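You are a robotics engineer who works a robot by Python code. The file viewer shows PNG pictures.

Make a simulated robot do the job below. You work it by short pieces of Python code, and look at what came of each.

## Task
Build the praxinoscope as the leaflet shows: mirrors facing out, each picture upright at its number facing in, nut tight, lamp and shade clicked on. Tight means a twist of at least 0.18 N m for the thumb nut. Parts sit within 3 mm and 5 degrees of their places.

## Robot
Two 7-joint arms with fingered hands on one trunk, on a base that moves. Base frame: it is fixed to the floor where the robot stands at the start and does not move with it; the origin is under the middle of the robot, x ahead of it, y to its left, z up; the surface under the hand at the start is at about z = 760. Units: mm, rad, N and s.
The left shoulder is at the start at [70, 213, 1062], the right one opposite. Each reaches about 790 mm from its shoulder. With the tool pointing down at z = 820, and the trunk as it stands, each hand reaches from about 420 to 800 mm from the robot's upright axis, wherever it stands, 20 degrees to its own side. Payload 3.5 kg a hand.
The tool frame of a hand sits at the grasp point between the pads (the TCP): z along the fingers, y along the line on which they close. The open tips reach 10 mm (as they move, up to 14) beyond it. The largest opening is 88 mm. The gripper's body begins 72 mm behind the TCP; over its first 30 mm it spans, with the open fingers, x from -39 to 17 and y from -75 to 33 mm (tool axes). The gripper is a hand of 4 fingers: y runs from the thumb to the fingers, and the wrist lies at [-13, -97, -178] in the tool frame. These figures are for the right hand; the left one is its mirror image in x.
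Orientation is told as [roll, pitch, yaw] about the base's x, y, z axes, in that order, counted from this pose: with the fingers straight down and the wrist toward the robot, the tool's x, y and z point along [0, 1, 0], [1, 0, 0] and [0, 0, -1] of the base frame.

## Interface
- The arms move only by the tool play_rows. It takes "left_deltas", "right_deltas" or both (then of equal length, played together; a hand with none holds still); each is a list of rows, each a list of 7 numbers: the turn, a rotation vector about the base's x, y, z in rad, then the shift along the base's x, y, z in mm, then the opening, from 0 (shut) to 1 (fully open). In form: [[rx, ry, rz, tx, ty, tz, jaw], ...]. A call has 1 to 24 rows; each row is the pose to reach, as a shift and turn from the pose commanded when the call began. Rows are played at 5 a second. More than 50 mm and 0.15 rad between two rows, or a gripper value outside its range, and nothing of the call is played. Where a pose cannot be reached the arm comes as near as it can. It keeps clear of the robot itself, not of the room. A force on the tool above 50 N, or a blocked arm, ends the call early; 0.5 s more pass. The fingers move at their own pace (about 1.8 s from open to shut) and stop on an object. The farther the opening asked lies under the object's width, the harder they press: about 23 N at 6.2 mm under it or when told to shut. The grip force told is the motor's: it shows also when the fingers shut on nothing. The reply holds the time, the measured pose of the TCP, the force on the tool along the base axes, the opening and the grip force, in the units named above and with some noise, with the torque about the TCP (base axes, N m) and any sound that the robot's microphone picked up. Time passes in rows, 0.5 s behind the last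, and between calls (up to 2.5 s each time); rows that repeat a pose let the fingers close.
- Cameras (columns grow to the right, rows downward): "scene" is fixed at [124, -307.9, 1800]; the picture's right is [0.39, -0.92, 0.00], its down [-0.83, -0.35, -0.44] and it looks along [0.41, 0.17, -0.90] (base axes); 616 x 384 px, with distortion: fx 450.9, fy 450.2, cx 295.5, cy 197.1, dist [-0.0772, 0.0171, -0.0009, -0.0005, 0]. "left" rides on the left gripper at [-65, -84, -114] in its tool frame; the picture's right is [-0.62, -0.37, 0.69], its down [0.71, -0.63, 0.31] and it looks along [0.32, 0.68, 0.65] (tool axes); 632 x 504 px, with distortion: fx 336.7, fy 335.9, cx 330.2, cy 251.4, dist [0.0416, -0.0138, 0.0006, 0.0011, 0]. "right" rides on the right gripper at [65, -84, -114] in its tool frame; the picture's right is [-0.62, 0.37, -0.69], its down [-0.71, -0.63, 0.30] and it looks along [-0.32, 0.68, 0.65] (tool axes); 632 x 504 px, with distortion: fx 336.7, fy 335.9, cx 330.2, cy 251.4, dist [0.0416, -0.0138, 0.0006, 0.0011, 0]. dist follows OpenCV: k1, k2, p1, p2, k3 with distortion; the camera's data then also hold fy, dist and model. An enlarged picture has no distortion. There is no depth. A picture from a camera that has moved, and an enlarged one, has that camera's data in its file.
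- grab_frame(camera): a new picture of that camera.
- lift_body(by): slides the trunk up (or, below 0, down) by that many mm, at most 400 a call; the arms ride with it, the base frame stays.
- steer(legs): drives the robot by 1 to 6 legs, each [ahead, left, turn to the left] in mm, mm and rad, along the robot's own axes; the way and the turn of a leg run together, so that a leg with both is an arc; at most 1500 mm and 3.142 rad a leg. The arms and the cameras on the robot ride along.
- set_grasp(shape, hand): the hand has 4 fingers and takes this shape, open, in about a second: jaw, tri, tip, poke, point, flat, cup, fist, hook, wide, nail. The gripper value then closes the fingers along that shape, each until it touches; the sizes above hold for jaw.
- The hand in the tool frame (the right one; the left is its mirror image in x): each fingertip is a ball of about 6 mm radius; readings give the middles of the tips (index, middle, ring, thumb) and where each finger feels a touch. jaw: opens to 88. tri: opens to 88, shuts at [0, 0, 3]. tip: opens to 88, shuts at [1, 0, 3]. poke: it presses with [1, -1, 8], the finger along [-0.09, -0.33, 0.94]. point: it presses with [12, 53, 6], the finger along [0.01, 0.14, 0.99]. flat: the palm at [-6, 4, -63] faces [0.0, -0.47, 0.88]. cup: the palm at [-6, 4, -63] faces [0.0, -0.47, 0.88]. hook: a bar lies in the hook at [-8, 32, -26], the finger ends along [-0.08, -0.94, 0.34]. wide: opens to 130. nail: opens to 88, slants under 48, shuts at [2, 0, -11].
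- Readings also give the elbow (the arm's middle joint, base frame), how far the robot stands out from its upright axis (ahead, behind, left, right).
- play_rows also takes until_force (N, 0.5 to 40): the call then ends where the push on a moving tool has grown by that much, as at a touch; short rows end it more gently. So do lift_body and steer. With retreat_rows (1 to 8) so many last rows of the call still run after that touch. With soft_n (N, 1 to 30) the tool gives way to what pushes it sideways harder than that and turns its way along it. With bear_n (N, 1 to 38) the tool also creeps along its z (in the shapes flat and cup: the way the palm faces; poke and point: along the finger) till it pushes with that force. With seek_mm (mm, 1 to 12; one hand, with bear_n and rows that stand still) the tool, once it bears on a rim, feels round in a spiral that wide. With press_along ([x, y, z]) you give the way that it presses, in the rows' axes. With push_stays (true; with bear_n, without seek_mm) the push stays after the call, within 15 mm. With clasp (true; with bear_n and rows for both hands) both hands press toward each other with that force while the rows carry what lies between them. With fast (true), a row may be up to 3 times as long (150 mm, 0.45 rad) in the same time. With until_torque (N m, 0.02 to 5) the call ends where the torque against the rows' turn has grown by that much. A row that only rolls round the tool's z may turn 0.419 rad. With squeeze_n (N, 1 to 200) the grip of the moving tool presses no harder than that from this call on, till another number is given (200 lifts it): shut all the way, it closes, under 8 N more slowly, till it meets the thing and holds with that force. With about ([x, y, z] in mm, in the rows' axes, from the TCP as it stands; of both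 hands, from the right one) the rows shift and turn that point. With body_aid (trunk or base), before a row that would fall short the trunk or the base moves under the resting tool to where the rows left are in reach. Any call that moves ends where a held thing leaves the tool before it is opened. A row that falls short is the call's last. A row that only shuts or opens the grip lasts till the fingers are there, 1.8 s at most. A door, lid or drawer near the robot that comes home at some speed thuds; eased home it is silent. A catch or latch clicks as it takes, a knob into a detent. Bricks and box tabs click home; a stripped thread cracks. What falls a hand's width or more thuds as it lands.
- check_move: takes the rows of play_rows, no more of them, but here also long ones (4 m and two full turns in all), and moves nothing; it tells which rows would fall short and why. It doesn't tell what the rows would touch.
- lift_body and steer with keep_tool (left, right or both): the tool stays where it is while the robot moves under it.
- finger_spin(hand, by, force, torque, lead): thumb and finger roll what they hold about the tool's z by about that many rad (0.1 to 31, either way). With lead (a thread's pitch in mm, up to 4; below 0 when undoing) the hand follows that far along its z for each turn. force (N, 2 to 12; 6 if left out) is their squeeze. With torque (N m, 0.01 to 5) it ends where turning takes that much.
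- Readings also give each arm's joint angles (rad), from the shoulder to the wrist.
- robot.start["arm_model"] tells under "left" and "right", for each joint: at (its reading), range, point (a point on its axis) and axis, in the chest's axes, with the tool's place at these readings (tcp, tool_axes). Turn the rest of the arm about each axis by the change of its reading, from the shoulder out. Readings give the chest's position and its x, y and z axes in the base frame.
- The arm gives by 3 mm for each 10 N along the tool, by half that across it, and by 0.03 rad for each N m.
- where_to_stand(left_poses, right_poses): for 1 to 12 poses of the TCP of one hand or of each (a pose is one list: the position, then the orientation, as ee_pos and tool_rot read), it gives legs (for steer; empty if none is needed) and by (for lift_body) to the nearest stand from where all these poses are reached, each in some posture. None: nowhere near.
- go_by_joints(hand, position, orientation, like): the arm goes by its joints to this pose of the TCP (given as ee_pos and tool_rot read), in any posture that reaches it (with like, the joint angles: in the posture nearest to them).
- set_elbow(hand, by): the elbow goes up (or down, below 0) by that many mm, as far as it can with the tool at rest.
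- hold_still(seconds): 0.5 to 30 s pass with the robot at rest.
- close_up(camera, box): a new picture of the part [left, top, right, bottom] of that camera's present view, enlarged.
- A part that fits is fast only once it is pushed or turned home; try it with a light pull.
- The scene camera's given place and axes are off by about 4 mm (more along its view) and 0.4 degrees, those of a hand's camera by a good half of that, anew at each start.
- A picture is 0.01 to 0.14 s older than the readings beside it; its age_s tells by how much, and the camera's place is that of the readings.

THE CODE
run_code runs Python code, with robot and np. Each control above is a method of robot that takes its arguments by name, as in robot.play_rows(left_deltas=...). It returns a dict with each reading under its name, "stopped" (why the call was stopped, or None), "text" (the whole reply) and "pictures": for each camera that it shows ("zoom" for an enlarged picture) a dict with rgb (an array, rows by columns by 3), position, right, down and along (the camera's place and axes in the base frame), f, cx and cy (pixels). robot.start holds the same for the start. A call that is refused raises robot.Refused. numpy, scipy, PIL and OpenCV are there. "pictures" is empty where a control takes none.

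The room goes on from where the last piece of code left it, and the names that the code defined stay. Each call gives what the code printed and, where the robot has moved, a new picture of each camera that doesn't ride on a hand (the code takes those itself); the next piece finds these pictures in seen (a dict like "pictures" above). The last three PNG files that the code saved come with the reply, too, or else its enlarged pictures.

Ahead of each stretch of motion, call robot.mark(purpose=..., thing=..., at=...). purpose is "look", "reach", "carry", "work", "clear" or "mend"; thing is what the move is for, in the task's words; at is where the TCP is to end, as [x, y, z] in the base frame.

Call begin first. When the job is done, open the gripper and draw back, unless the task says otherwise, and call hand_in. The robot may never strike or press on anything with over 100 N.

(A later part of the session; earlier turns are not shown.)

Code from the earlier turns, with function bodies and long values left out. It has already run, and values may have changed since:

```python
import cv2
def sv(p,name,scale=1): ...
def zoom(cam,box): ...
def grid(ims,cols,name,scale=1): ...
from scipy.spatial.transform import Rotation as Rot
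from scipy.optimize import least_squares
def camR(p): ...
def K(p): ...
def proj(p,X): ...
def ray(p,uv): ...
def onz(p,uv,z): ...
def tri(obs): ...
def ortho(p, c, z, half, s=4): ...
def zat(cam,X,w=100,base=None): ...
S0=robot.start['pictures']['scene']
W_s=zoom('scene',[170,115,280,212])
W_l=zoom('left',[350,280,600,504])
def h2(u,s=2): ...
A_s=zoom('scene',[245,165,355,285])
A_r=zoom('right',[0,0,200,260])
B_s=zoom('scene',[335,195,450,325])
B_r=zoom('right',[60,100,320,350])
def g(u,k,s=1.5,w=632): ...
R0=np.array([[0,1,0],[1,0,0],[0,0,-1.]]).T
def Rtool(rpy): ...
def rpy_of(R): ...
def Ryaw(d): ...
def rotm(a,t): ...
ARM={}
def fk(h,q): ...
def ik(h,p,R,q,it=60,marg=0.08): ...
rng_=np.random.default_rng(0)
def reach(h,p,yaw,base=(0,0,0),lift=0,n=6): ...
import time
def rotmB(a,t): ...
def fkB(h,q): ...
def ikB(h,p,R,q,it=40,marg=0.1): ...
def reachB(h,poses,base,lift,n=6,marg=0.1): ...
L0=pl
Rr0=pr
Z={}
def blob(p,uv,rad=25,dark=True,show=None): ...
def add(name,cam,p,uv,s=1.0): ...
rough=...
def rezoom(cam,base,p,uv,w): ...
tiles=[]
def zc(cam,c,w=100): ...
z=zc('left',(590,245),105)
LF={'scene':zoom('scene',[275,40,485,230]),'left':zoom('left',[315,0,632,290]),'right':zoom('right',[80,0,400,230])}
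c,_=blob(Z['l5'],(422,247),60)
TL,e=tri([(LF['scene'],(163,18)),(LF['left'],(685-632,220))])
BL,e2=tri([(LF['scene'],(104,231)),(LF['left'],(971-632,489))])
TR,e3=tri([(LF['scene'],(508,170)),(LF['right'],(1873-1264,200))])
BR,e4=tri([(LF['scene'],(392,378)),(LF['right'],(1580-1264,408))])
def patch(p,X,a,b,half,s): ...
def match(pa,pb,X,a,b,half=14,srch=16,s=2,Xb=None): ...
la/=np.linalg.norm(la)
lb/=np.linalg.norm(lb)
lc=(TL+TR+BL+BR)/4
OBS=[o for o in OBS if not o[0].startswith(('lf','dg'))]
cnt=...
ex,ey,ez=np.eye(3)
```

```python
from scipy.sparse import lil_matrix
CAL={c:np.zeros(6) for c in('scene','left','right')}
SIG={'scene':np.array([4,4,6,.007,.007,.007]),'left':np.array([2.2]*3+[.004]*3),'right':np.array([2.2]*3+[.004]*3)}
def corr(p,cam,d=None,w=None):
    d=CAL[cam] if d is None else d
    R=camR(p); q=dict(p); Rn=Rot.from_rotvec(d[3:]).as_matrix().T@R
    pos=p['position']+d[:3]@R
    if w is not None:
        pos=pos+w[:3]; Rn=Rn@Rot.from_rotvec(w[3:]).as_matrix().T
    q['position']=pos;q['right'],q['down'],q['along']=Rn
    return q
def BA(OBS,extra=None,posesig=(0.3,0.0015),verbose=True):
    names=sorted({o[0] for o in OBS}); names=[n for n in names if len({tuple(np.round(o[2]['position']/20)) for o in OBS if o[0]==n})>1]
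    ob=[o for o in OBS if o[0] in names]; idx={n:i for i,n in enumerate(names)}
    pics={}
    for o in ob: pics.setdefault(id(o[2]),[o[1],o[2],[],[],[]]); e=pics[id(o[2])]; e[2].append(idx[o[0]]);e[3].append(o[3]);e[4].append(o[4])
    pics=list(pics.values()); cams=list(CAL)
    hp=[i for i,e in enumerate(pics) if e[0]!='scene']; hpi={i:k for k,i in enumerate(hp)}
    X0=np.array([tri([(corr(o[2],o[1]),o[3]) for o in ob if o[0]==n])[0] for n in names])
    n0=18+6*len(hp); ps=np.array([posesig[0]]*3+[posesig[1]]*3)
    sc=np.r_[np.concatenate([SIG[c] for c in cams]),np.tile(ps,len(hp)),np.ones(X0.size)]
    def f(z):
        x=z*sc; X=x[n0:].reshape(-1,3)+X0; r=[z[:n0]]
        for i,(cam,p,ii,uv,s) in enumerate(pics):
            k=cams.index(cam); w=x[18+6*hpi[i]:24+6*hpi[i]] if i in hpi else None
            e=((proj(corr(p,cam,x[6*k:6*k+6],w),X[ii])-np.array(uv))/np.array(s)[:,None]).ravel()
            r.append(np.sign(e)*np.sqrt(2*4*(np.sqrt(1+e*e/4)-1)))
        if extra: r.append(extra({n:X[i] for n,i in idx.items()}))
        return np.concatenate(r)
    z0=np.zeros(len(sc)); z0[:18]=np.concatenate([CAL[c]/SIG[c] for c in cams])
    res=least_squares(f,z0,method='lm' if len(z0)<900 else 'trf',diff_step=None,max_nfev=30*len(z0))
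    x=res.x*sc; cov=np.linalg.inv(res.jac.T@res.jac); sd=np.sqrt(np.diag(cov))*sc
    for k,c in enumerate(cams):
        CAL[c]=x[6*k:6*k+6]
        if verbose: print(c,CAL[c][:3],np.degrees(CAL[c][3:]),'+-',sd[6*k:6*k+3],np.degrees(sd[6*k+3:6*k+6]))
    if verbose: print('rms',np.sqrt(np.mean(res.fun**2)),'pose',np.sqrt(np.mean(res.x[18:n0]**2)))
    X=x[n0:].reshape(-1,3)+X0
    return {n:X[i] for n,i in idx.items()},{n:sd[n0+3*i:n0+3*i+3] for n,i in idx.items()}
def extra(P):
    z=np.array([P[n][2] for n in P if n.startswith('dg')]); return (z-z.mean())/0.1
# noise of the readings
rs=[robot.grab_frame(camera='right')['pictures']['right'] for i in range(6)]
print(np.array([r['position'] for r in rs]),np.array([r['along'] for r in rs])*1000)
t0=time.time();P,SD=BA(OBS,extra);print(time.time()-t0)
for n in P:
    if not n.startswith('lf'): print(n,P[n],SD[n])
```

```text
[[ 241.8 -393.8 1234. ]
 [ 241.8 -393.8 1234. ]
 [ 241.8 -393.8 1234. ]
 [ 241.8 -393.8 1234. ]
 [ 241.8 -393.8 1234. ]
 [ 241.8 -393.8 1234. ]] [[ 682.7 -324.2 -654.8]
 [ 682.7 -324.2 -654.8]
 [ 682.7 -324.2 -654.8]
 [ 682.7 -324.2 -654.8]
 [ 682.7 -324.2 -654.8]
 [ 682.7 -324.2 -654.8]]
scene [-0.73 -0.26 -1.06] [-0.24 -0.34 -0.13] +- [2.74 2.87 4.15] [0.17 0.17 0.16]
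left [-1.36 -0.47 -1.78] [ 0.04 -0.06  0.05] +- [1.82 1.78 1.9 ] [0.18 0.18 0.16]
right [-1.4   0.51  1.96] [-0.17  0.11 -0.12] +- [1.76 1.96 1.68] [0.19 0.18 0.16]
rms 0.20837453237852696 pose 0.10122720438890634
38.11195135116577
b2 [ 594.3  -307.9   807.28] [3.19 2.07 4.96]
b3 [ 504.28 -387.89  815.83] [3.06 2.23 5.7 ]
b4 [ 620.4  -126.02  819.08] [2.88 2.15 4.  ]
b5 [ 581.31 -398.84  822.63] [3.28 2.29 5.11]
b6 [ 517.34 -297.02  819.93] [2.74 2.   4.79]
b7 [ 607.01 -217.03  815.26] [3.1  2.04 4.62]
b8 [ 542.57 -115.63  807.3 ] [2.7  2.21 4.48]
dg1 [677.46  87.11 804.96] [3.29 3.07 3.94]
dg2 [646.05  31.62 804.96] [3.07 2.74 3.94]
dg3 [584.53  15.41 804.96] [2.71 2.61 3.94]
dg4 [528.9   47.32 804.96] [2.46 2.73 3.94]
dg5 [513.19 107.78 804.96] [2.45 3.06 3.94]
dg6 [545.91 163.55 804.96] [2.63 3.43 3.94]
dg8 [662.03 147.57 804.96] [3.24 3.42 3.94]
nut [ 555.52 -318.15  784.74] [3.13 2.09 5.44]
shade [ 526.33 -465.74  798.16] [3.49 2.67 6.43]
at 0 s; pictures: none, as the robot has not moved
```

```python
C=np.array([596,91.]); PH=lambda k:-2.8-45*(k-1)
print([np.degrees(np.arctan2(*(P[f'dg{k}'][:2]-C)[::-1]))+45*(k-1) for k in(1,2,3,4,5,6,8)])
def dirv(a): return np.array([np.cos(np.radians(a)),np.sin(np.radians(a))])
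mp=lambda i:[456-48*i/7,-77-355*i/7,808]
mir_pick=[(mp(i),-8) for i in(0,3,5,7)]+[(mp(i),172) for i in(0,3,5,7)]
mir_place=[([*(C+53*dirv(PH(k))),z],PH(k)+(180 if k in(2,3,4,5) else 0)) for k in range(1,9) for z in (840,)]
pp={4:(628,-122),7:(615,-212),2:(602,-301),5:(589,-391),8:(549,-111),1:(536,-200),6:(523,-290),3:(510,-380)}
pic_pick=[([*pp[k],803],y) for y in(-8,172) for k in range(1,9)]
pic_place=[([*(C+108*dirv(PH(k))),835],PH(k)+y) for y in(0,180) for k in range(1,9)]
oth=[([535,-578,780],-30),([535,-578,780],10),([*C,870],20),([*C,930],20)]
allp=mir_pick+mir_place+pic_pick+pic_place+oth
def show(base,lift,h='right'):
    ok=reachB(h,allp,base,lift,n=6,marg=0.15)[0]; s=''.join('#' if o else '.' for o in ok)
    return ' '.join([s[:4],s[4:8],'|',s[8:16],'| pk',s[16:24],s[24:32],'pl',s[32:40],s[40:48],'|',s[48:]])
for lift in(100,170):
  for hd in(-20,0,15):
    for b in[(100,100),(150,100),(150,200),(180,150)]:
        print(lift,hd,b,show((*b,hd),lift))
```

```text
[np.float64(-2.7349965712466684), np.float64(-4.873128934873414), np.float64(-8.631405156290853), np.float64(-11.938722660142673), np.float64(348.54333745418296), np.float64(349.6244129117726), np.float64(355.58689082470846)]
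100 -20 (100, 100) #### #### | #.###..# | pk ######## #....#.. pl ........ ..##.... | #.##
100 -20 (150, 100) #### #### | #.###.## | pk ######## #.#..#.. pl ##...... ..###... | #.##
100 -20 (150, 200) #### #### | #.###### | pk ######## #....#.# pl ##....## ..###... | ..##
100 -20 (180, 150) .### #### | ######## | pk ######## #.##.### pl ##...### ..###... | #.##
100 0 (100, 100) .### #### | ######## | pk ######## #.##.### pl ##..#### ..###... | #.##
100 0 (150, 100) ..## #### | ######## | pk ######## ######## pl ######## .###.... | ####
100 0 (150, 200) .### #### | ######## | pk ######## ####.### pl ######## .###.... | ..##
100 0 (180, 150) ..## #### | ######## | pk ######## ######## pl ######## .##..... | #.##
100 15 (100, 100) ..## #### | ######## | pk ######## ######## pl #####.## .####... | #.##
100 15 (150, 100) ..## #### | ######## | pk #######. ######## pl ######## .##..... | ####
100 15 (150, 200) .### #### | ###..### | pk ######## ####.### pl ######## ###..#.. | ....
100 15 (180, 150) ..## .### | ###...## | pk #######. ######## pl ######## ###..... | #...
170 -20 (100, 100) #### .### | #.###... | pk ######## ........ pl ........ ..###... | ..##
170 -20 (150, 100) #### #### | #.###.## | pk ######## #.#..#.# pl .#...... ..###... | #.##
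170 -20 (150, 200) #### ###. | #.###### | pk ######## #......# pl ##...### ..###... | ..##
170 -20 (180, 150) #### #### | #.###.## | pk ######## #.#..#.# pl #.....## ..###... | ..##
170 0 (100, 100) #### #### | ######## | pk ######## #.#..#.# pl ##..#### ..###... | #.##
170 0 (150, 100) #### #### | ######## | pk ######## ####.### pl ##.##### .####... | #.##
170 0 (150, 200) #### #### | #####.## | pk ######## #..#.### pl ######## .####... | ..##
170 0 (180, 150) #### #### | ######## | pk ######## ####.### pl ######## .####... | #.##
170 15 (100, 100) #### #### | ######## | pk ######## ####.### pl ######## .####... | #.##
170 15 (150, 100) .### #### | ######## | pk ######## ######## pl ######## ..###... | #.##
170 15 (150, 200) #### #### | ######## | pk ######## ####.### pl ######## ####.#.# | ..##
170 15 (180, 150) .### #### | ######## | pk ######## ######## pl ######## ###....# | #.#.
at 0 s; pictures: none, as the robot has not moved
```

```python
Sc=corr(S0,'scene');Lc=corr(L0,'left');Rc=corr(Rr0,'right')
print('LOCK',tri([(Sc,h2((259,86),2.5)),(Lc,h2((213,592),1.3))]))
for n,uv,z in [('cab front',(0,115),800),('cab front2',(385,372),800),('cab back',(603,33),800),('table FL',(355,480),760),('table BR',(1371,535),760),('table FM',(605,630),760),('leg',(517,683),0),('cab foot',(520,612),0),('safe corner',(410,160),800),('wall',(680,195),760),('base?',(520,825),250)]:
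    print(n,onz(Sc,h2(uv,2.5),z))
print('table FR',onz(Rc,h2((1120-821,605),1.3),760),'leg',onz(Rc,h2((938-821,553),1.3),0))
for n in('lf0_0','lf12_0','lf0_8','lf11_8','lf1_1','lf1_7','lf11_1','lf11_7'):
    if n in P: print(n,P[n])
A=np.array([P[n] for n in P if n.startswith('lf')]);m=A.mean(0);nn=np.linalg.svd(A-m)[2][2];print(m,nn)
sv(zoom('left',[0,180,400,504]),'a.png',1.5)
sv(zoom('scene',[0,200,300,384]),'b.png',1.5)
```

```text
LOCK (array([739.16, 496.73, 966.09]), [0.08883794724976316, 0.08883794724962255])
cab front [700.61 942.08 800.  ]
cab front2 [560.73 288.71 800.  ]
cab back [1103.06  298.79  800.  ]
table FL [450.68 272.67 760.  ]
table BR [ 801.   -723.68  760.  ]
table FM [404.91 -41.04 760.  ]
leg [469.76 247.26   0.  ]
cab foot [582.69 300.81   0.  ]
safe corner [826.75 416.11 800.  ]
wall [929.68 115.88 760.  ]
base? [246.23  74.1  250.  ]
table FR [ 322.43 -661.25  760.  ] leg [ 341.5  -638.66    0.  ]
lf0_0 [ 822.81  -60.82 1005.08]
lf12_0 [ 775.81 -411.11 1006.69]
lf0_8 [701.04 -39.83 788.4 ]
lf11_8 [ 654.35 -367.97  788.02]
lf1_1 [805.06 -86.78 977.4 ]
lf1_7 [712.49 -71.88 816.03]
lf11_1 [ 763.73 -379.55  980.67]
lf11_7 [ 670.6  -369.82  815.55]
[ 735.26 -224.96  891.68] [-0.86  0.13  0.5 ]
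at 0 s; pictures: a.png, b.png
```

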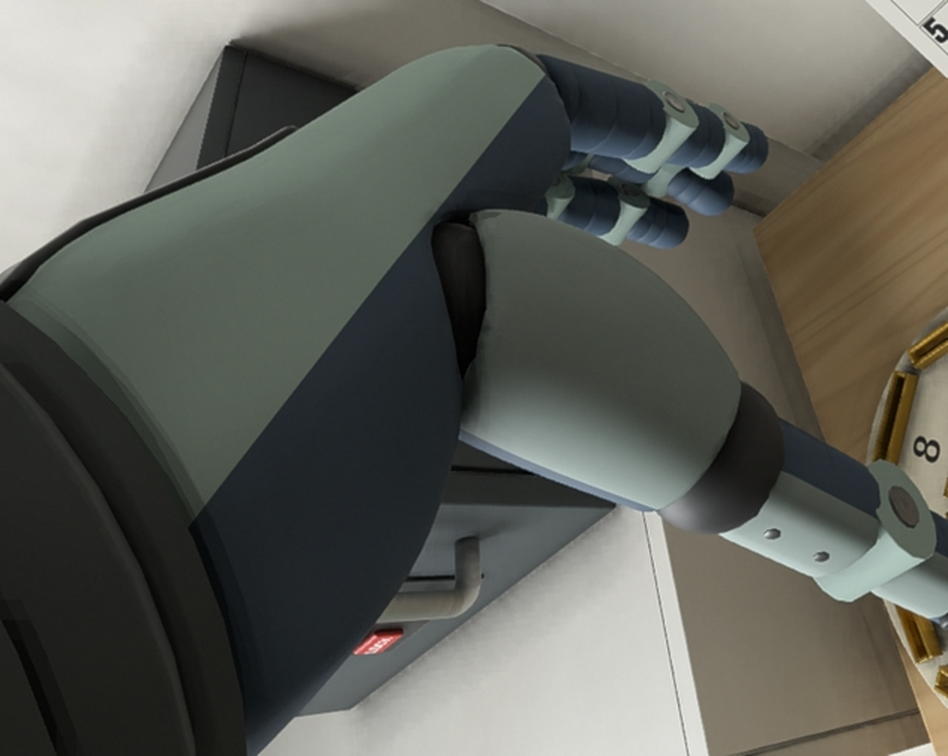

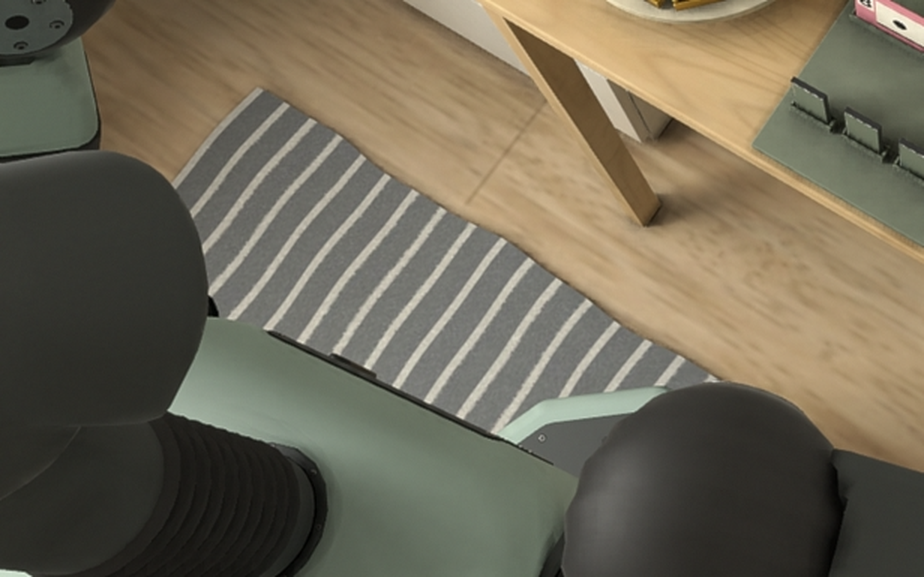

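```python
C=np.array([595.5,97.5]); PH=lambda k:-7.2-45*(k-1)
def bestq(h,p,yaw,base,lift,n=60,R=None):
    Rb=Ryaw(base[2]);m=ARM[h];o=np.array([base[0],base[1],1061.6+lift])
    pc=Rb.T@(np.array(p)-o);Rc=Rb.T@(Ryaw(yaw)@R0 if R is None else R)
    q,e=ikB(h,np.tile(pc,(n,1)),np.tile(Rc,(n,1,1)),rng_.uniform(m['rng'][:,0],m['rng'][:,1],(n,7))*.7+.3*np.array([1,0.8,0,1.3,0,0,0]),marg=0.03,it=50)
    q=q[e<3e-3]
    if len(q)==0: return None
    mg=np.minimum(q-m['rng'][:,0],m['rng'][:,1]-q).min(1); i=mg.argmax()
    el=Rb@fk(h,q[i])[2][3]+o
    return q[i],mg[i],el
base=(140,100,5);lift=160
for n,p,y in [('m1',mp(0),-8),('m4',mp(3),-8),('m8',mp(7),-8),('m1r',mp(0),172),('m4r',mp(3),172),('m8r',mp(7),172),('m4 80',mp(3),80)]+[(f's{k}',[*(C+53*dirv(PH(k))),840],(PH(k)+(180 if k in(2,3,4,5,6) else 0)+100)%360-100) for k in range(1,9)]+[(f'p{k}',[*(C+108*dirv(PH(k))),835],(PH(k)+100)%360-100) for k in range(1,9)]:
    b=bestq('right',p,y,base,lift); print(n,round(y),b and (b[0],round(b[1],2),b[2].round()))
for p,y in[([520,480,1060],-45),([500,480,1100],-30),([540,440,1100],-30),([520,500,1080],-20)]:
    b=bestq('left',p,y,base,lift); print('L',p,y,b and (b[0],round(b[1],2),b[2].round()))
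```

```text
m1 -8 (array([ 0.53,  0.96,  1.85,  2.36,  1.23,  1.46, -0.34]), np.float64(0.15), array([ 349., -321., 1061.]))
m4 -8 (array([-0.47, -0.07, -2.23,  2.28,  1.22,  0.88, -2.35]), np.float64(0.23), array([ 109., -117.,  950.]))
m8 -8 (array([-0.09,  1.81,  1.68,  1.77, -0.6 ,  0.12, -1.34]), np.float64(0.74), array([ 258., -396., 1264.]))
m1r 172 (array([ 1.41,  0.65,  1.13,  1.71,  1.25, -0.42,  2.81]), np.float64(0.19), array([ 484., -241., 1170.]))
m4r 172 (array([ 1.75,  0.85,  0.49,  1.75,  0.98, -0.53,  2.52]), np.float64(0.48), array([ 451., -298., 1234.]))
m8r 172 (array([ 1.79,  0.82, -0.23,  1.34,  0.47, -0.86,  2.23]), np.float64(0.77), array([ 443., -306., 1238.]))
m4 80 80 (array([ 1.93,  0.82, -0.49,  1.89, -0.73, -0.32, -2.17]), np.float64(0.62), array([ 432., -313., 1267.]))
s1 -7 (array([ 0.51,  0.27,  2.15,  1.7 , -0.38,  1.51, -2.33]), np.float64(0.42), array([ 386., -147.,  977.]))
s2 128 (array([ 1.69,  0.17,  0.41,  1.17, -0.16, -0.91, -2.06]), np.float64(0.57), array([ 522., -117., 1231.]))
s3 83 (array([ 1.35,  0.75,  1.31,  1.73,  0.6 , -0.06, -2.02]), np.float64(0.78), array([ 468., -266., 1164.]))
s4 38 (array([ 0.78,  0.74,  1.92,  2.06,  0.84,  0.86, -1.46]), np.float64(0.45), array([ 414., -268., 1061.]))
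s5 -7 (array([ 0.54,  0.41,  1.88,  2.01, -0.02,  1.71, -1.71]), np.float64(0.3), array([ 387., -184.,  987.]))
s6 -52 None
s7 83 (array([ 1.39,  0.42,  1.26,  1.54,  0.55, -0.02, -1.85]), np.float64(0.82), array([ 508., -176., 1164.]))
s8 38 (array([ 1.34,  0.44,  1.31,  1.67,  0.63,  0.56, -1.18]), np.float64(0.84), array([ 504., -181., 1153.]))
p1 -7 (array([ 1.56,  0.13,  0.99,  1.38,  0.94,  0.55, -0.09]), np.float64(0.53), array([ 521.,  -92., 1203.]))
p2 -52 (array([ 1.69, -0.12,  0.66,  1.38,  1.2 ,  0.1 ,  0.96]), np.float64(0.27), array([ 511.,  -26., 1234.]))
p3 -97 (array([ 1.7 , -0.2 ,  0.6 ,  1.4 ,  1.26, -0.41,  1.65]), np.float64(0.2), array([ 505.,   -6., 1237.]))
p4 218 (array([ 1.68, -0.13,  0.71,  1.41,  1.15, -0.76,  2.38]), np.float64(0.27), array([ 510.,  -22., 1233.]))
p5 173 (array([ 1.74, -0.07,  0.62,  1.49,  0.4 , -0.86, -2.79]), np.float64(0.21), array([ 514.,  -42., 1249.]))
p6 128 (array([ 1.49,  0.15,  1.08,  1.39,  0.62, -0.49, -2.34]), np.float64(0.56), array([ 520.,  -99., 1185.]))
p7 83 (array([ 1.19,  0.26,  1.6 ,  1.33,  0.79,  0.08, -2.03]), np.float64(0.66), array([ 501., -129., 1114.]))
p8 38 (array([ 1.25,  0.3 ,  1.47,  1.37,  0.67,  0.49, -1.34]), np.float64(0.7), array([ 505., -141., 1129.]))
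L [520, 480, 1060] -45 (array([ 2.59,  0.28, -0.79,  1.97, -0.97, -0.44, -1.18]), np.float64(0.37), array([ 341.,  436., 1448.]))
L [500, 480, 1100] -30 (array([ 2.56,  0.04, -1.08,  2.12, -1.24, -0.3 , -0.96]), np.float64(0.23), array([ 356.,  372., 1460.]))
L [540, 440, 1100] -30 (array([ 2.6 ,  1.36,  0.87,  2.1 ,  1.1 , -0.24, -1.36]), np.float64(0.36), array([ 222.,  608., 1282.]))
L [520, 500, 1080] -20 (array([ 2.57,  0.1 , -0.98,  2.09, -1.06, -0.19, -0.85]), np.float64(0.4), array([ 355.,  388., 1457.]))
at 0 s; pictures: none, as the robot has not moved
```

```python
keys=[('m1',mp(0),-8),('m2',mp(1),-8),('m3',mp(2),-8),('m4',mp(3),-8),('m5r',mp(4),172),('m8r',mp(7),172),('m5-98',mp(4),-98)]+[(f's{k}',[*(C+53*dirv(PH(k))),840],PH(k)+(180 if k in(2,3,4,5,6) else 0)) for k in range(1,9)]+[(f'p{k}',[*(C+108*dirv(PH(k))),835],PH(k)) for k in (1,2,3,4,5,6)]+[('k4',[*pp[4],803],-8),('k5',[*pp[5],803],-8),('k8',[*pp[8],803],-8),('lid',[535,-578,780],-40)]
def margins(base,lift,keys,h='right',n=24):
    Rb=Ryaw(base[2]);m=ARM[h];o=np.array([base[0],base[1],1061.6+lift])
    pc=np.array([Rb.T@(np.array(p)-o) for _,p,y in keys]);Rc=np.array([Rb.T@Ryaw(y)@R0 for _,p,y in keys])
    q0=np.array([1.2,0.6,0.7,1.6,0.3,0,0])+rng_.normal(size=(len(keys)*n,7))*np.array([.6,.5,.9,.3,.5,.6,1.8])
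    q,e=ikB(h,np.repeat(pc,n,0),np.repeat(Rc,n,0),q0,marg=0.02)
    lo=m['rng'][:,0].copy();lo[3]=0.3
    mg=np.minimum(q-lo,m['rng'][:,1]-q).min(1);mg[e>3e-3]=0
    return mg.reshape(-1,n).max(1)
print(' '*22,' '.join(f'{k[0]:>4}'[:5] for k in keys))
for base,lift in[((120,150,0),160),((120,200,0),160),((140,200,0),160),((120,200,10),160),((100,180,10),160),((140,240,0),160),((140,200,0),100),((120,200,10),100),((120,150,10),190),((140,200,-10),130)]:
    print(f'{str(base):16} {lift:4} ',' '.join(f'{x:4.2f}' for x in margins(base,lift,keys)))
```

```text
m1   m2   m3   m4  m5r  m8r m5-98   s1   s2   s3   s4   s5   s6   s7   s8   p1   p2   p3   p4   p5   p6   k4   k5   k8  lid
(120, 150, 0)     160  0.21 0.24 0.29 0.38 0.68 0.51 0.52 0.49 0.55 0.93 0.53 0.41 0.02 0.80 0.86 0.58 0.31 0.15 0.21 0.24 0.53 0.80 0.97 0.50 0.00
(120, 200, 0)     160  0.25 0.29 0.38 0.48 0.74 0.32 0.61 0.67 0.61 0.93 0.51 0.44 0.10 0.92 0.87 0.66 0.40 0.30 0.26 0.23 0.62 0.84 0.72 0.54 0.00
(140, 200, 0)     160  0.22 0.26 0.35 0.46 0.76 0.46 0.55 0.65 0.64 0.85 0.44 0.39 0.11 0.93 0.79 0.69 0.41 0.19 0.37 0.26 0.63 0.76 0.81 0.48 0.00
(120, 200, 10)    160  0.21 0.26 0.36 0.48 0.79 0.40 0.54 0.68 0.77 0.80 0.40 0.35 0.23 0.85 0.71 0.80 0.51 0.32 0.27 0.24 0.76 0.72 0.79 0.47 0.00
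(100, 180, 10)    160  0.22 0.27 0.34 0.46 0.48 0.48 0.54 0.62 0.78 0.87 0.45 0.43 0.22 0.94 0.81 0.77 0.44 0.37 0.47 0.37 0.71 0.77 0.82 0.49 0.00
(140, 240, 0)     160  0.27 0.34 0.45 0.58 0.83 0.00 0.63 0.72 0.70 0.86 0.44 0.37 0.19 0.91 0.76 0.79 0.47 0.39 0.45 0.19 0.61 0.82 0.55 0.55 0.00
(140, 200, 0)     100  0.00 0.07 0.18 0.31 0.73 0.68 0.39 0.59 0.68 0.75 0.32 0.28 0.12 0.81 0.67 0.66 0.35 0.19 0.31 0.26 0.69 0.63 0.97 0.33 0.00
(120, 200, 10)    100  0.00 0.08 0.19 0.32 0.74 0.66 0.40 0.56 0.84 0.69 0.25 0.20 0.22 0.73 0.60 0.76 0.47 0.26 0.53 0.37 0.76 0.58 0.92 0.30 0.00
(120, 150, 10)    190  0.27 0.30 0.34 0.43 0.67 0.65 0.54 0.63 0.75 0.84 0.47 0.34 0.13 0.96 0.83 0.70 0.44 0.35 0.43 0.35 0.66 0.75 0.94 0.49 0.00
(140, 200, -10)   130  0.19 0.23 0.32 0.42 0.69 0.32 0.56 0.53 0.43 0.95 0.51 0.39 0.00 0.73 0.78 0.56 0.28 0.15 0.13 0.16 0.47 0.83 0.79 0.52 0.00
at 0 s; pictures: none, as the robot has not moved
```

```python
keys2=[(f'm{i+1}',mp(i),-8) for i in(0,3,5,6,7)]+[(f's{k}n',[*(C+53*dirv(PH(k))),840],PH(k)+180) for k in (1,2,3,4,5,6,7,8)]+[(f's{k}h',[*(C+53*dirv(PH(k))),910],PH(k)+180) for k in (1,5,6,7,8)]+[('m6r',mp(5),172),('m8r',mp(7),172),('k5',[*pp[5],803],-8),('k3',[*pp[3],803],-8),('p5',[*(C+108*dirv(PH(5))),835],PH(5)),('shade',[530,-468,780],-30)]
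print(' '*22,' '.join(f'{k[0]:>4}'[:5] for k in keys2))
for base,lift in[((110,200,10),170),((110,240,15),160),((120,260,15),140),((120,260,25),160),((110,220,25),160),((130,280,20),150),((100,230,35),170),((130,230,30),170)]:
    print(f'{str(base):16} {lift:4} ',' '.join(f'{x:4.2f}' for x in margins(base,lift,keys2,n=30)))
```

```text
m1   m4   m6   m7   m8  s1n  s2n  s3n  s4n  s5n  s6n  s7n  s8n  s1h  s5h  s6h  s7h  s8h  m6r  m8r   k5   k3   p5 shade
(110, 200, 10)    170  0.25 0.52 0.79 0.83 0.87 0.23 0.70 0.87 0.45 0.41 0.12 0.09 0.18 0.49 0.23 0.18 0.11 0.24 0.79 0.29 0.71 0.94 0.36 0.54
(110, 240, 15)    160  0.26 0.61 0.78 0.77 0.61 0.45 0.85 0.82 0.39 0.28 0.36 0.29 0.30 0.57 0.10 0.35 0.29 0.30 0.74 0.00 0.45 0.82 0.37 0.05
(120, 260, 15)    140  0.22 0.62 0.70 0.75 0.61 0.54 0.79 0.75 0.34 0.18 0.34 0.35 0.37 0.44 0.00 0.30 0.30 0.37 0.73 0.00 0.41 0.79 0.31 0.00
(120, 260, 25)    160  0.29 0.65 0.63 0.62 0.30 0.54 0.82 0.73 0.32 0.14 0.37 0.44 0.59 0.42 0.00 0.20 0.47 0.62 0.66 0.00 0.16 0.60 0.27 0.00
(110, 220, 25)    160  0.23 0.60 0.63 0.65 0.53 0.54 0.88 0.69 0.31 0.18 0.33 0.44 0.53 0.56 0.00 0.31 0.41 0.52 0.84 0.00 0.57 0.78 0.35 0.25
(130, 280, 20)    150  0.29 0.68 0.67 0.63 0.24 0.44 0.47 0.74 0.30 0.12 0.35 0.35 0.56 0.57 0.00 0.18 0.44 0.55 0.50 0.00 0.00 0.60 0.27 0.00
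(100, 230, 35)    170  0.31 0.56 0.55 0.52 0.25 0.45 0.78 0.70 0.32 0.15 0.38 0.60 0.56 0.45 0.00 0.21 0.60 0.70 0.65 0.00 0.14 0.60 0.38 0.00
(130, 230, 30)    170  0.25 0.51 0.51 0.53 0.40 0.58 0.82 0.64 0.26 0.12 0.33 0.54 0.49 0.35 0.00 0.18 0.54 0.65 0.80 0.00 0.46 0.63 0.31 0.00
at 0 s; pictures: none, as the robot has not moved
```

```python
def tochest(p,R,base,lift):
    Rb=Ryaw(base[2]);o=np.array([base[0],base[1],1061.6+lift]); return Rb.T@(np.array(p,float)-o),Rb.T@R
def track(h,q,path,base,lift):
    m=ARM[h];lo=m['rng'][:,0].copy();hi=m['rng'][:,1];out=[]
    for p,y in path:
        pc,Rc=tochest(p,Ryaw(y)@R0,base,lift)
        for _ in range(2):
            x,T,Pp,A=fk(h,q);J=np.r_[np.cross(A,x-Pp).T/200,A.T];nv=np.linalg.svd(J)[2][-1]
            gr=1/np.maximum(q-lo,.02)**2-1/np.maximum(hi-q,.02)**2
            q=q+nv*np.clip(0.01*(nv@gr),-.06,.06)
            q,e=ik(h,pc,Rc,q,it=15,marg=0.02)
        out.append((q.copy(),e,np.minimum(q-lo,hi-q).min()))
    return out
def lin(a,b,n): return [(np.array(a[0])*(1-t)+np.array(b[0])*t,a[1]*(1-t)+b[1]*t) for t in np.linspace(0,1,n+1)[1:]]
YM={1:172.8,2:127.8,3:82.8,4:37.8,5:-7.2,6:-52.2,7:-97.2,8:-142.2}
for base,lift in [((95,230,15),185),((100,240,18),185)]:
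  print(base,lift)
  q=bestq('right',[*mp(3)[:2],880],-8,base,lift)[0]; print(q)
  cur=([*mp(3)[:2],880],-8)
  for i,k in enumerate([4,3,2,1,5,6,7,8]):
    a=([*mp(i)[:2],880],-8);b=(mp(i),-8);s=C+53*dirv(PH(k));c=([*s,905],YM[k]);d=([*s,840],YM[k])
    path=lin(cur,a,16)+lin(a,b,3)+lin(b,a,3)+lin(a,c,16)+lin(c,d,3)+lin(d,c,3);cur=c
    o=track('right',q,path,base,lift);q=o[-1][0]
    print(k,'err',round(max(x[1] for x in o),4),'marg',round(min(x[2] for x in o),2),o[18][0],o[40][0])
```

```text
(95, 230, 15) 185
[ 2.41  1.08 -1.17  2.02 -0.94  0.38 -1.12]
4 err 0.001 marg 0.11 [ 1.77  1.35 -0.09  2.18 -0.65  0.84 -1.4 ] [ 1.91  0.64 -0.11  2.03 -0.52  0.47 -1.23]
3 err 0.0008 marg 0.18 [ 2.09  1.35 -0.51  2.09 -0.69  0.68 -1.34] [ 1.83  0.6  -0.17  1.57 -0.68 -0.32 -1.62]
2 err 0.0001 marg 0.34 [ 2.23  1.33 -0.75  1.98 -0.74  0.53 -1.27] [ 1.57  0.5   0.04  0.94 -0.73 -1.04 -1.89]
1 err 0.0008 marg 0.4 [ 2.31  1.34 -0.91  1.83 -0.77  0.39 -1.19] [ 1.36  0.25  0.14  0.43 -0.5  -1.58 -2.5 ]
5 err 0.0009 marg 0.11 [ 2.37  1.38 -1.02  1.65 -0.8   0.25 -1.11] [1.83 0.13 0.22 2.14 0.62 0.86 0.61]
6 err 0.0008 marg 0.11 [ 2.29  1.44 -1.    1.43 -0.84  0.12 -1.  ] [ 1.77 -0.08  0.44  1.79  1.05  0.14  1.39]
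7 err 0.0006 marg 0.15 [ 2.31  1.55 -1.01  1.15 -0.84 -0.04 -0.9 ] [ 1.65 -0.18  0.33  1.19  1.07 -0.61  1.63]
8 err 0.0008 marg 0.24 [ 2.38  1.73 -0.95  0.77 -0.79 -0.31 -0.85] [ 1.45 -0.15 -0.07  0.63  0.69 -1.41  2.23]
(100, 240, 18) 185
[-0.24  1.97  1.59  1.99 -0.82  0.28 -1.2 ]
4 err 0.001 marg 0.11 [ 0.19  1.6   1.52  2.18 -0.62  0.76 -1.53] [ 0.71  1.44  1.69  2.07  0.23  0.41 -1.73]
3 err 0.0001 marg 0.17 [ 0.77  1.71  0.94  2.09 -0.56  0.58 -1.49] [ 1.03  1.3   1.59  1.62  0.64 -0.33 -2.39]
2 err 0.0007 marg 0.03 [ 1.11  1.85  0.68  1.97 -0.43  0.39 -1.5 ] [ 1.61  0.75  0.57  1.11  0.42 -1.03 -2.78]
1 err 0.0008 marg 0.07 [ 2.39  1.38 -1.08  1.78 -0.86  0.36 -1.17] [ 1.44  0.33  0.03  0.62 -0.67 -1.45 -2.4 ]
5 err 0.0008 marg 0.08 [ 2.4   1.42 -1.16  1.59 -0.89  0.24 -1.06] [1.83 0.14 0.13 2.19 0.57 0.92 0.65]
6 err 0.0007 marg 0.08 [ 2.34  1.5  -1.15  1.34 -0.92  0.12 -0.94] [ 1.78 -0.04  0.38  1.88  1.01  0.17  1.46]
7 err 0.001 marg 0.12 [ 2.35  1.63 -1.16  1.03 -0.94 -0.04 -0.81] [ 1.7  -0.1   0.31  1.34  1.   -0.56  1.73]
8 err 0.0009 marg 0.25 [ 2.44  1.89 -1.07  0.48 -0.91 -0.39 -0.69] [ 1.54 -0.05  0.04  0.83  0.75 -1.26  2.2 ]
at 0 s; pictures: none, as the robot has not moved
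```

```python
r=robot.grab_frame(camera='right'); print(r.keys()); print(r['text'][:1500])
for i in range(3):
    r=robot.grab_frame(camera='right'); print(r.get('right_ee_pos'),r.get('right_tool_rot'),r.get('right_contact_force'))
ST=dict(robot.start)
def upd(r):
    ST.update({k:v for k,v in r.items() if k not in('pictures',)}); return r
def meas(h): return np.array(ST[h+'_ee_pos'],float),Rtool(ST[h+'_tool_rot'])
CMD={h:meas(h) for h in('left','right')}; JAW={'left':1.0,'right':1.0}
def rows_for(p0,Rs,wps,j0,vs=40,vr=0.13,ease=True):
    # wps: list of (p,R,jaw); straight pieces with slerp; returns rows
    rows=[];p,R,j=p0,Rs,j0
    for w in wps:
        pw,Rw,jw=np.array(w[0],float),w[1],w[2]; v=w[3] if len(w)>3 else vs
        rv=Rot.from_matrix(Rw@R.T).as_rotvec()
        n=max(1,int(np.ceil(max(np.linalg.norm(pw-p)/v,np.linalg.norm(rv)/vr)-1e-6)))
        for t in np.arange(1,n+1)/n:
            Rt=Rot.from_rotvec(rv*t).as_matrix()@R
            rows.append([*Rot.from_matrix(Rt@Rs.T).as_rotvec(),*(p+(pw-p)*t-p0),j+(jw-j)*t])
        p,R,j=pw,Rw,jw
    return [[float(x) for x in r] for r in rows]
def Ry(y): return Ryaw(y)@R0
p0,Rs=CMD['left']
rows=rows_for(p0,Rs,[([400,154,835],Ry(-60),1.0)],1.0)
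print(len(rows)); r=robot.check_move(left_deltas=rows); print(r.keys()); print(r['text'])
```

```text
dict_keys(['stopped', 'text', 'taken', 'pictures'])
taken
None None None
None None None
None None None
9
dict_keys(['stopped', 'text', 'every row is in reach', 'left fingertips at the last pose, as now bent (base frame)', 'pictures'])
every row is in reach
left fingertips at the last pose, as now bent (base frame): [[419.0, 110.0, 835.0], [432.0, 116.0, 834.0], [444.0, 123.0, 837.0], [374.0, 198.0, 836.0]]
at 0 s; pictures: scene
```

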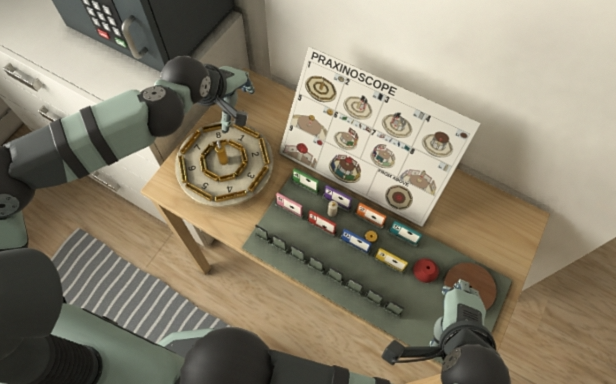

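```python
robot.mark(purpose='reach',thing='mirrors (working height)',at=[326,-458,1293])
r=upd(robot.lift_body(by=175)); print(r['text'])
CMD={h:meas(h) for h in('left','right')}
p0,Rs=CMD['left']
rows=rows_for(p0,Rs,[([400,154,1010],Ry(-60),1.0)],1.0)
robot.mark(purpose='clear',thing='wheel',at=[400,154,1010])
r=upd(robot.play_rows(left_deltas=rows)); print(r['text']); print(r['pictures'].keys())
L1=robot.grab_frame(camera='left')['pictures']['left'];R1=robot.grab_frame(camera='right')['pictures']['right']
grid([L1['rgb'],R1['rgb']],2,'a.png',1.3)
print(L1['position'],R1['position'])
```

```text
time_s: 2.7
left_ee_pos: [561.8, -1.1, 1290.4]
left_tool_rot: [0.001, 0.003, 0.0]
left_contact_force: [0.5, -0.6, 0.1]
left_torque: [0.01, 0.0, 0.0]
left_grip_width: 87.5
left_grasp_force: 0.1
left_shape: jaw
left_fingertips: [[-4.5, 48.6, 2.0], [9.7, 49.1, 3.3], [23.5, 50.4, -0.4], [-0.2, -50.7, 1.3]]
left_joint angles: [2.693, -0.161, 0.66, 1.26, 0.703, -0.721, -0.044]
left_elbow: [218.3, 144.9, 1486.4]
right_ee_pos: [327.2, -459.2, 1291.9]
right_tool_rot: [0.003, 0.003, 0.0]
right_contact_force: [-0.7, -0.8, -0.5]
right_torque: [0.0, -0.01, -0.02]
right_grip_width: 87.6
right_grasp_force: 0.1
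right_shape: jaw
right_fingertips: [[4.6, 49.5, 2.4], [-8.2, 50.4, 2.7], [-22.7, 49.7, 0.6], [0.5, -49.8, 1.1]]
right_joint angles: [2.962, -0.017, -1.405, 1.847, -1.192, -0.672, -0.326]
right_elbow: [130.0, -233.5, 1528.7]
trunk travel left (down, up): [-800.0, 40.0]
robot x, y, heading: [-3.8, 3.0, -0.001]
stands out: [627.0, 265.0, 272.0, 517.0]
chest position: [3.2, -2.6, 1238.1]
chest axes: [[1.0, 0.0, -0.0025], [0.0, 1.0, 0.0013], [0.0025, -0.0013, 1.0]]
time_s: 5.5
left_ee_pos: [399.6, 154.6, 1010.6]
left_tool_rot: [0.002, -0.005, -1.047]
left_contact_force: [-0.3, -0.9, 0.5]
left_torque: [0.03, -0.01, 0.0]
left_grip_width: 87.5
left_grasp_force: 0.0
left_shape: jaw
left_fingertips: [[-4.5, 48.6, 2.0], [9.7, 49.1, 3.3], [23.5, 50.4, -0.4], [-0.2, -50.7, 1.3]]
left_joint angles: [2.512, 0.695, 0.246, 2.295, 0.073, -0.04, -1.347]
left_elbow: [229.7, 397.0, 1408.1]
right_ee_pos: [326.8, -457.2, 1294.4]
right_tool_rot: [0.003, 0.003, 0.0]
right_contact_force: [-0.8, -0.1, 0.0]
right_torque: [0.0, 0.02, -0.01]
right_grip_width: 87.6
right_grasp_force: 0.0
right_shape: jaw
right_fingertips: [[4.6, 49.5, 2.4], [-8.2, 50.4, 2.7], [-22.7, 49.7, 0.6], [0.5, -49.8, 1.1]]
right_joint angles: [2.962, -0.016, -1.405, 1.843, -1.192, -0.674, -0.325]
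right_elbow: [126.5, -234.7, 1527.6]
left joints allow a turn about the tool's z of: [2.269, -2.094]
trunk travel left (down, up): [-800.0, 40.0]
robot x, y, heading: [-3.8, 3.0, -0.001]
stands out: [455.0, 265.0, 471.0, 515.0]
chest position: [2.2, -0.6, 1237.2]
chest axes: [[1.0, 0.0, -0.0021], [0.0, 1.0, 0.0], [0.0021, 0.0, 1.0]]
dict_keys([])
[ 300.8  195.4 1125. ] [ 242.7 -393.3 1408.7]
at 6 s; pictures: scene, a.png
```

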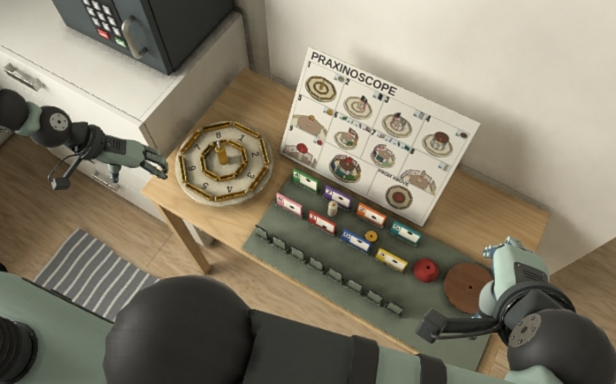

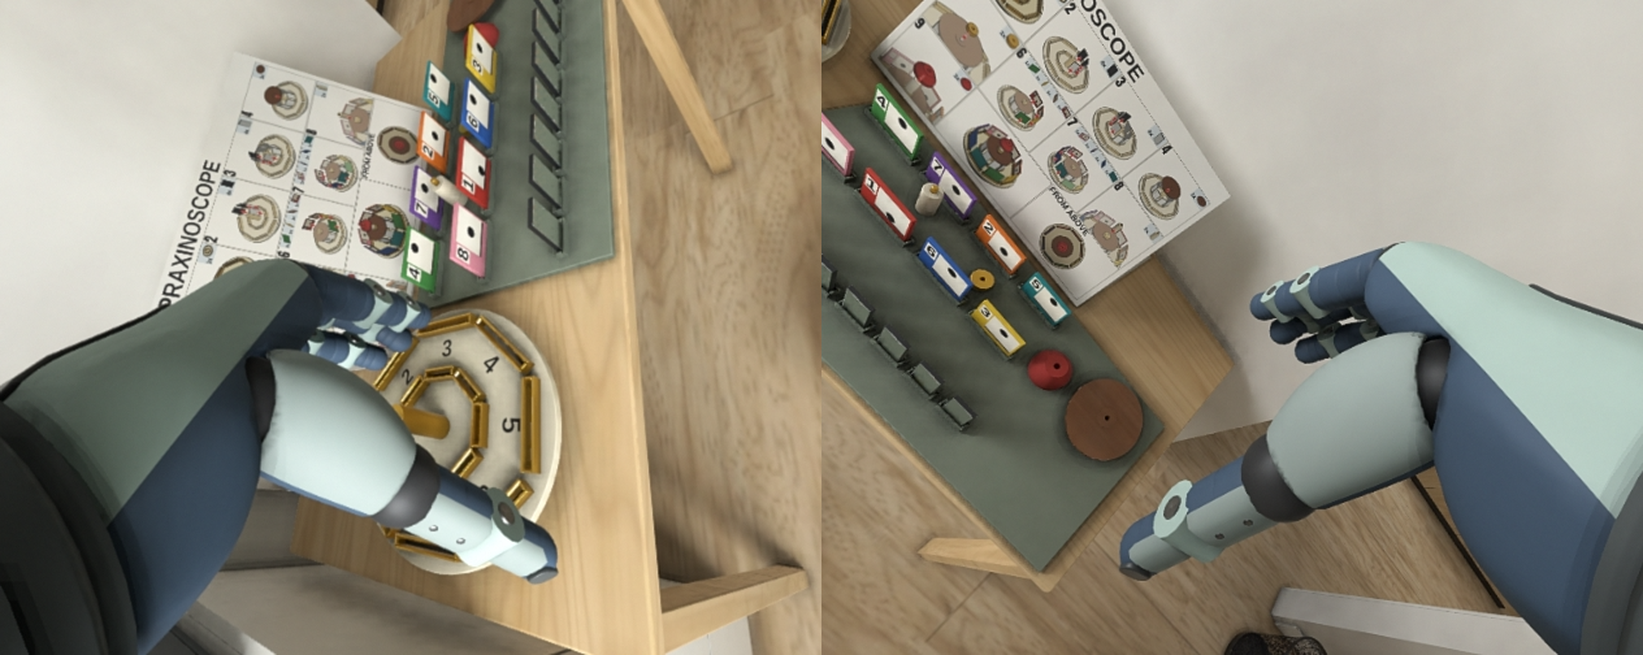

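```python
S1=robot.grab_frame(camera='scene')['pictures']['scene']
def addballs(cam,base,names,w=105,rad=35,tag=None):
    tiles=[]
    for n in names:
        bc=corr(base,cam);u=proj(bc,P[n])[0];H,W=base['rgb'].shape[:2]
        if not(8<u[0]<W-8 and 8<u[1]<H-8): continue
        z=zc(cam,u,w);u=proj(corr(z,cam),P[n])[0]
        try: c,ar=blob(z,u,rad,'r' if n in('nut','shade','lid') else True)
        except Exception: continue
        add(n,cam,z,c,0.6)
        t=z['rgb'].copy();cv2.drawMarker(t,tuple(int(round(x)) for x in c),(0,255,0),0,10);cv2.drawMarker(t,tuple(int(round(x)) for x in u),(255,0,0),1,6); tiles.append(cv2.getRectSubPix(t,(120,120),tuple(map(float,c))))
    return tiles
t=addballs('left',L1,['b8','b4','b7','b2','b5','b6','b3'],rad=30)+addballs('right',R1,['b8','b4','b7','b2','b5','b6','b3','nut','shade'],rad=28)
grid(t,8,'a.png',1.3)
LF['left1']=zoom('left',[120,40,330,230]);LF['right1']=zoom('right',[40,0,320,235])
W_l1=zoom('left',[290,230,440,450]);W_s1=zoom('scene',[170,115,280,212])
M_l1=zc('left',(420,160),105);M_l2=zc('left',(420,70),130)
Z['lid_s']=zc('scene',(470,287),100);Z['lid_r1']=zc('right',(218,321),105)
Z['ms']=[zc('scene',c,100) for c in [(280,245),(330,272),(378,298)]]
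Z['ws']=zc('scene',(224,160),100)
grid([M_l1['rgb'],M_l2['rgb'],W_l1['rgb'],zc('left',(410,345),105)['rgb']],2,'b.png',1.3)
grid([Z['lid_s']['rgb'],Z['ws']['rgb']],2,'c.png',1.3)
```

```text
at 6 s; pictures: a.png, b.png, c.png
```

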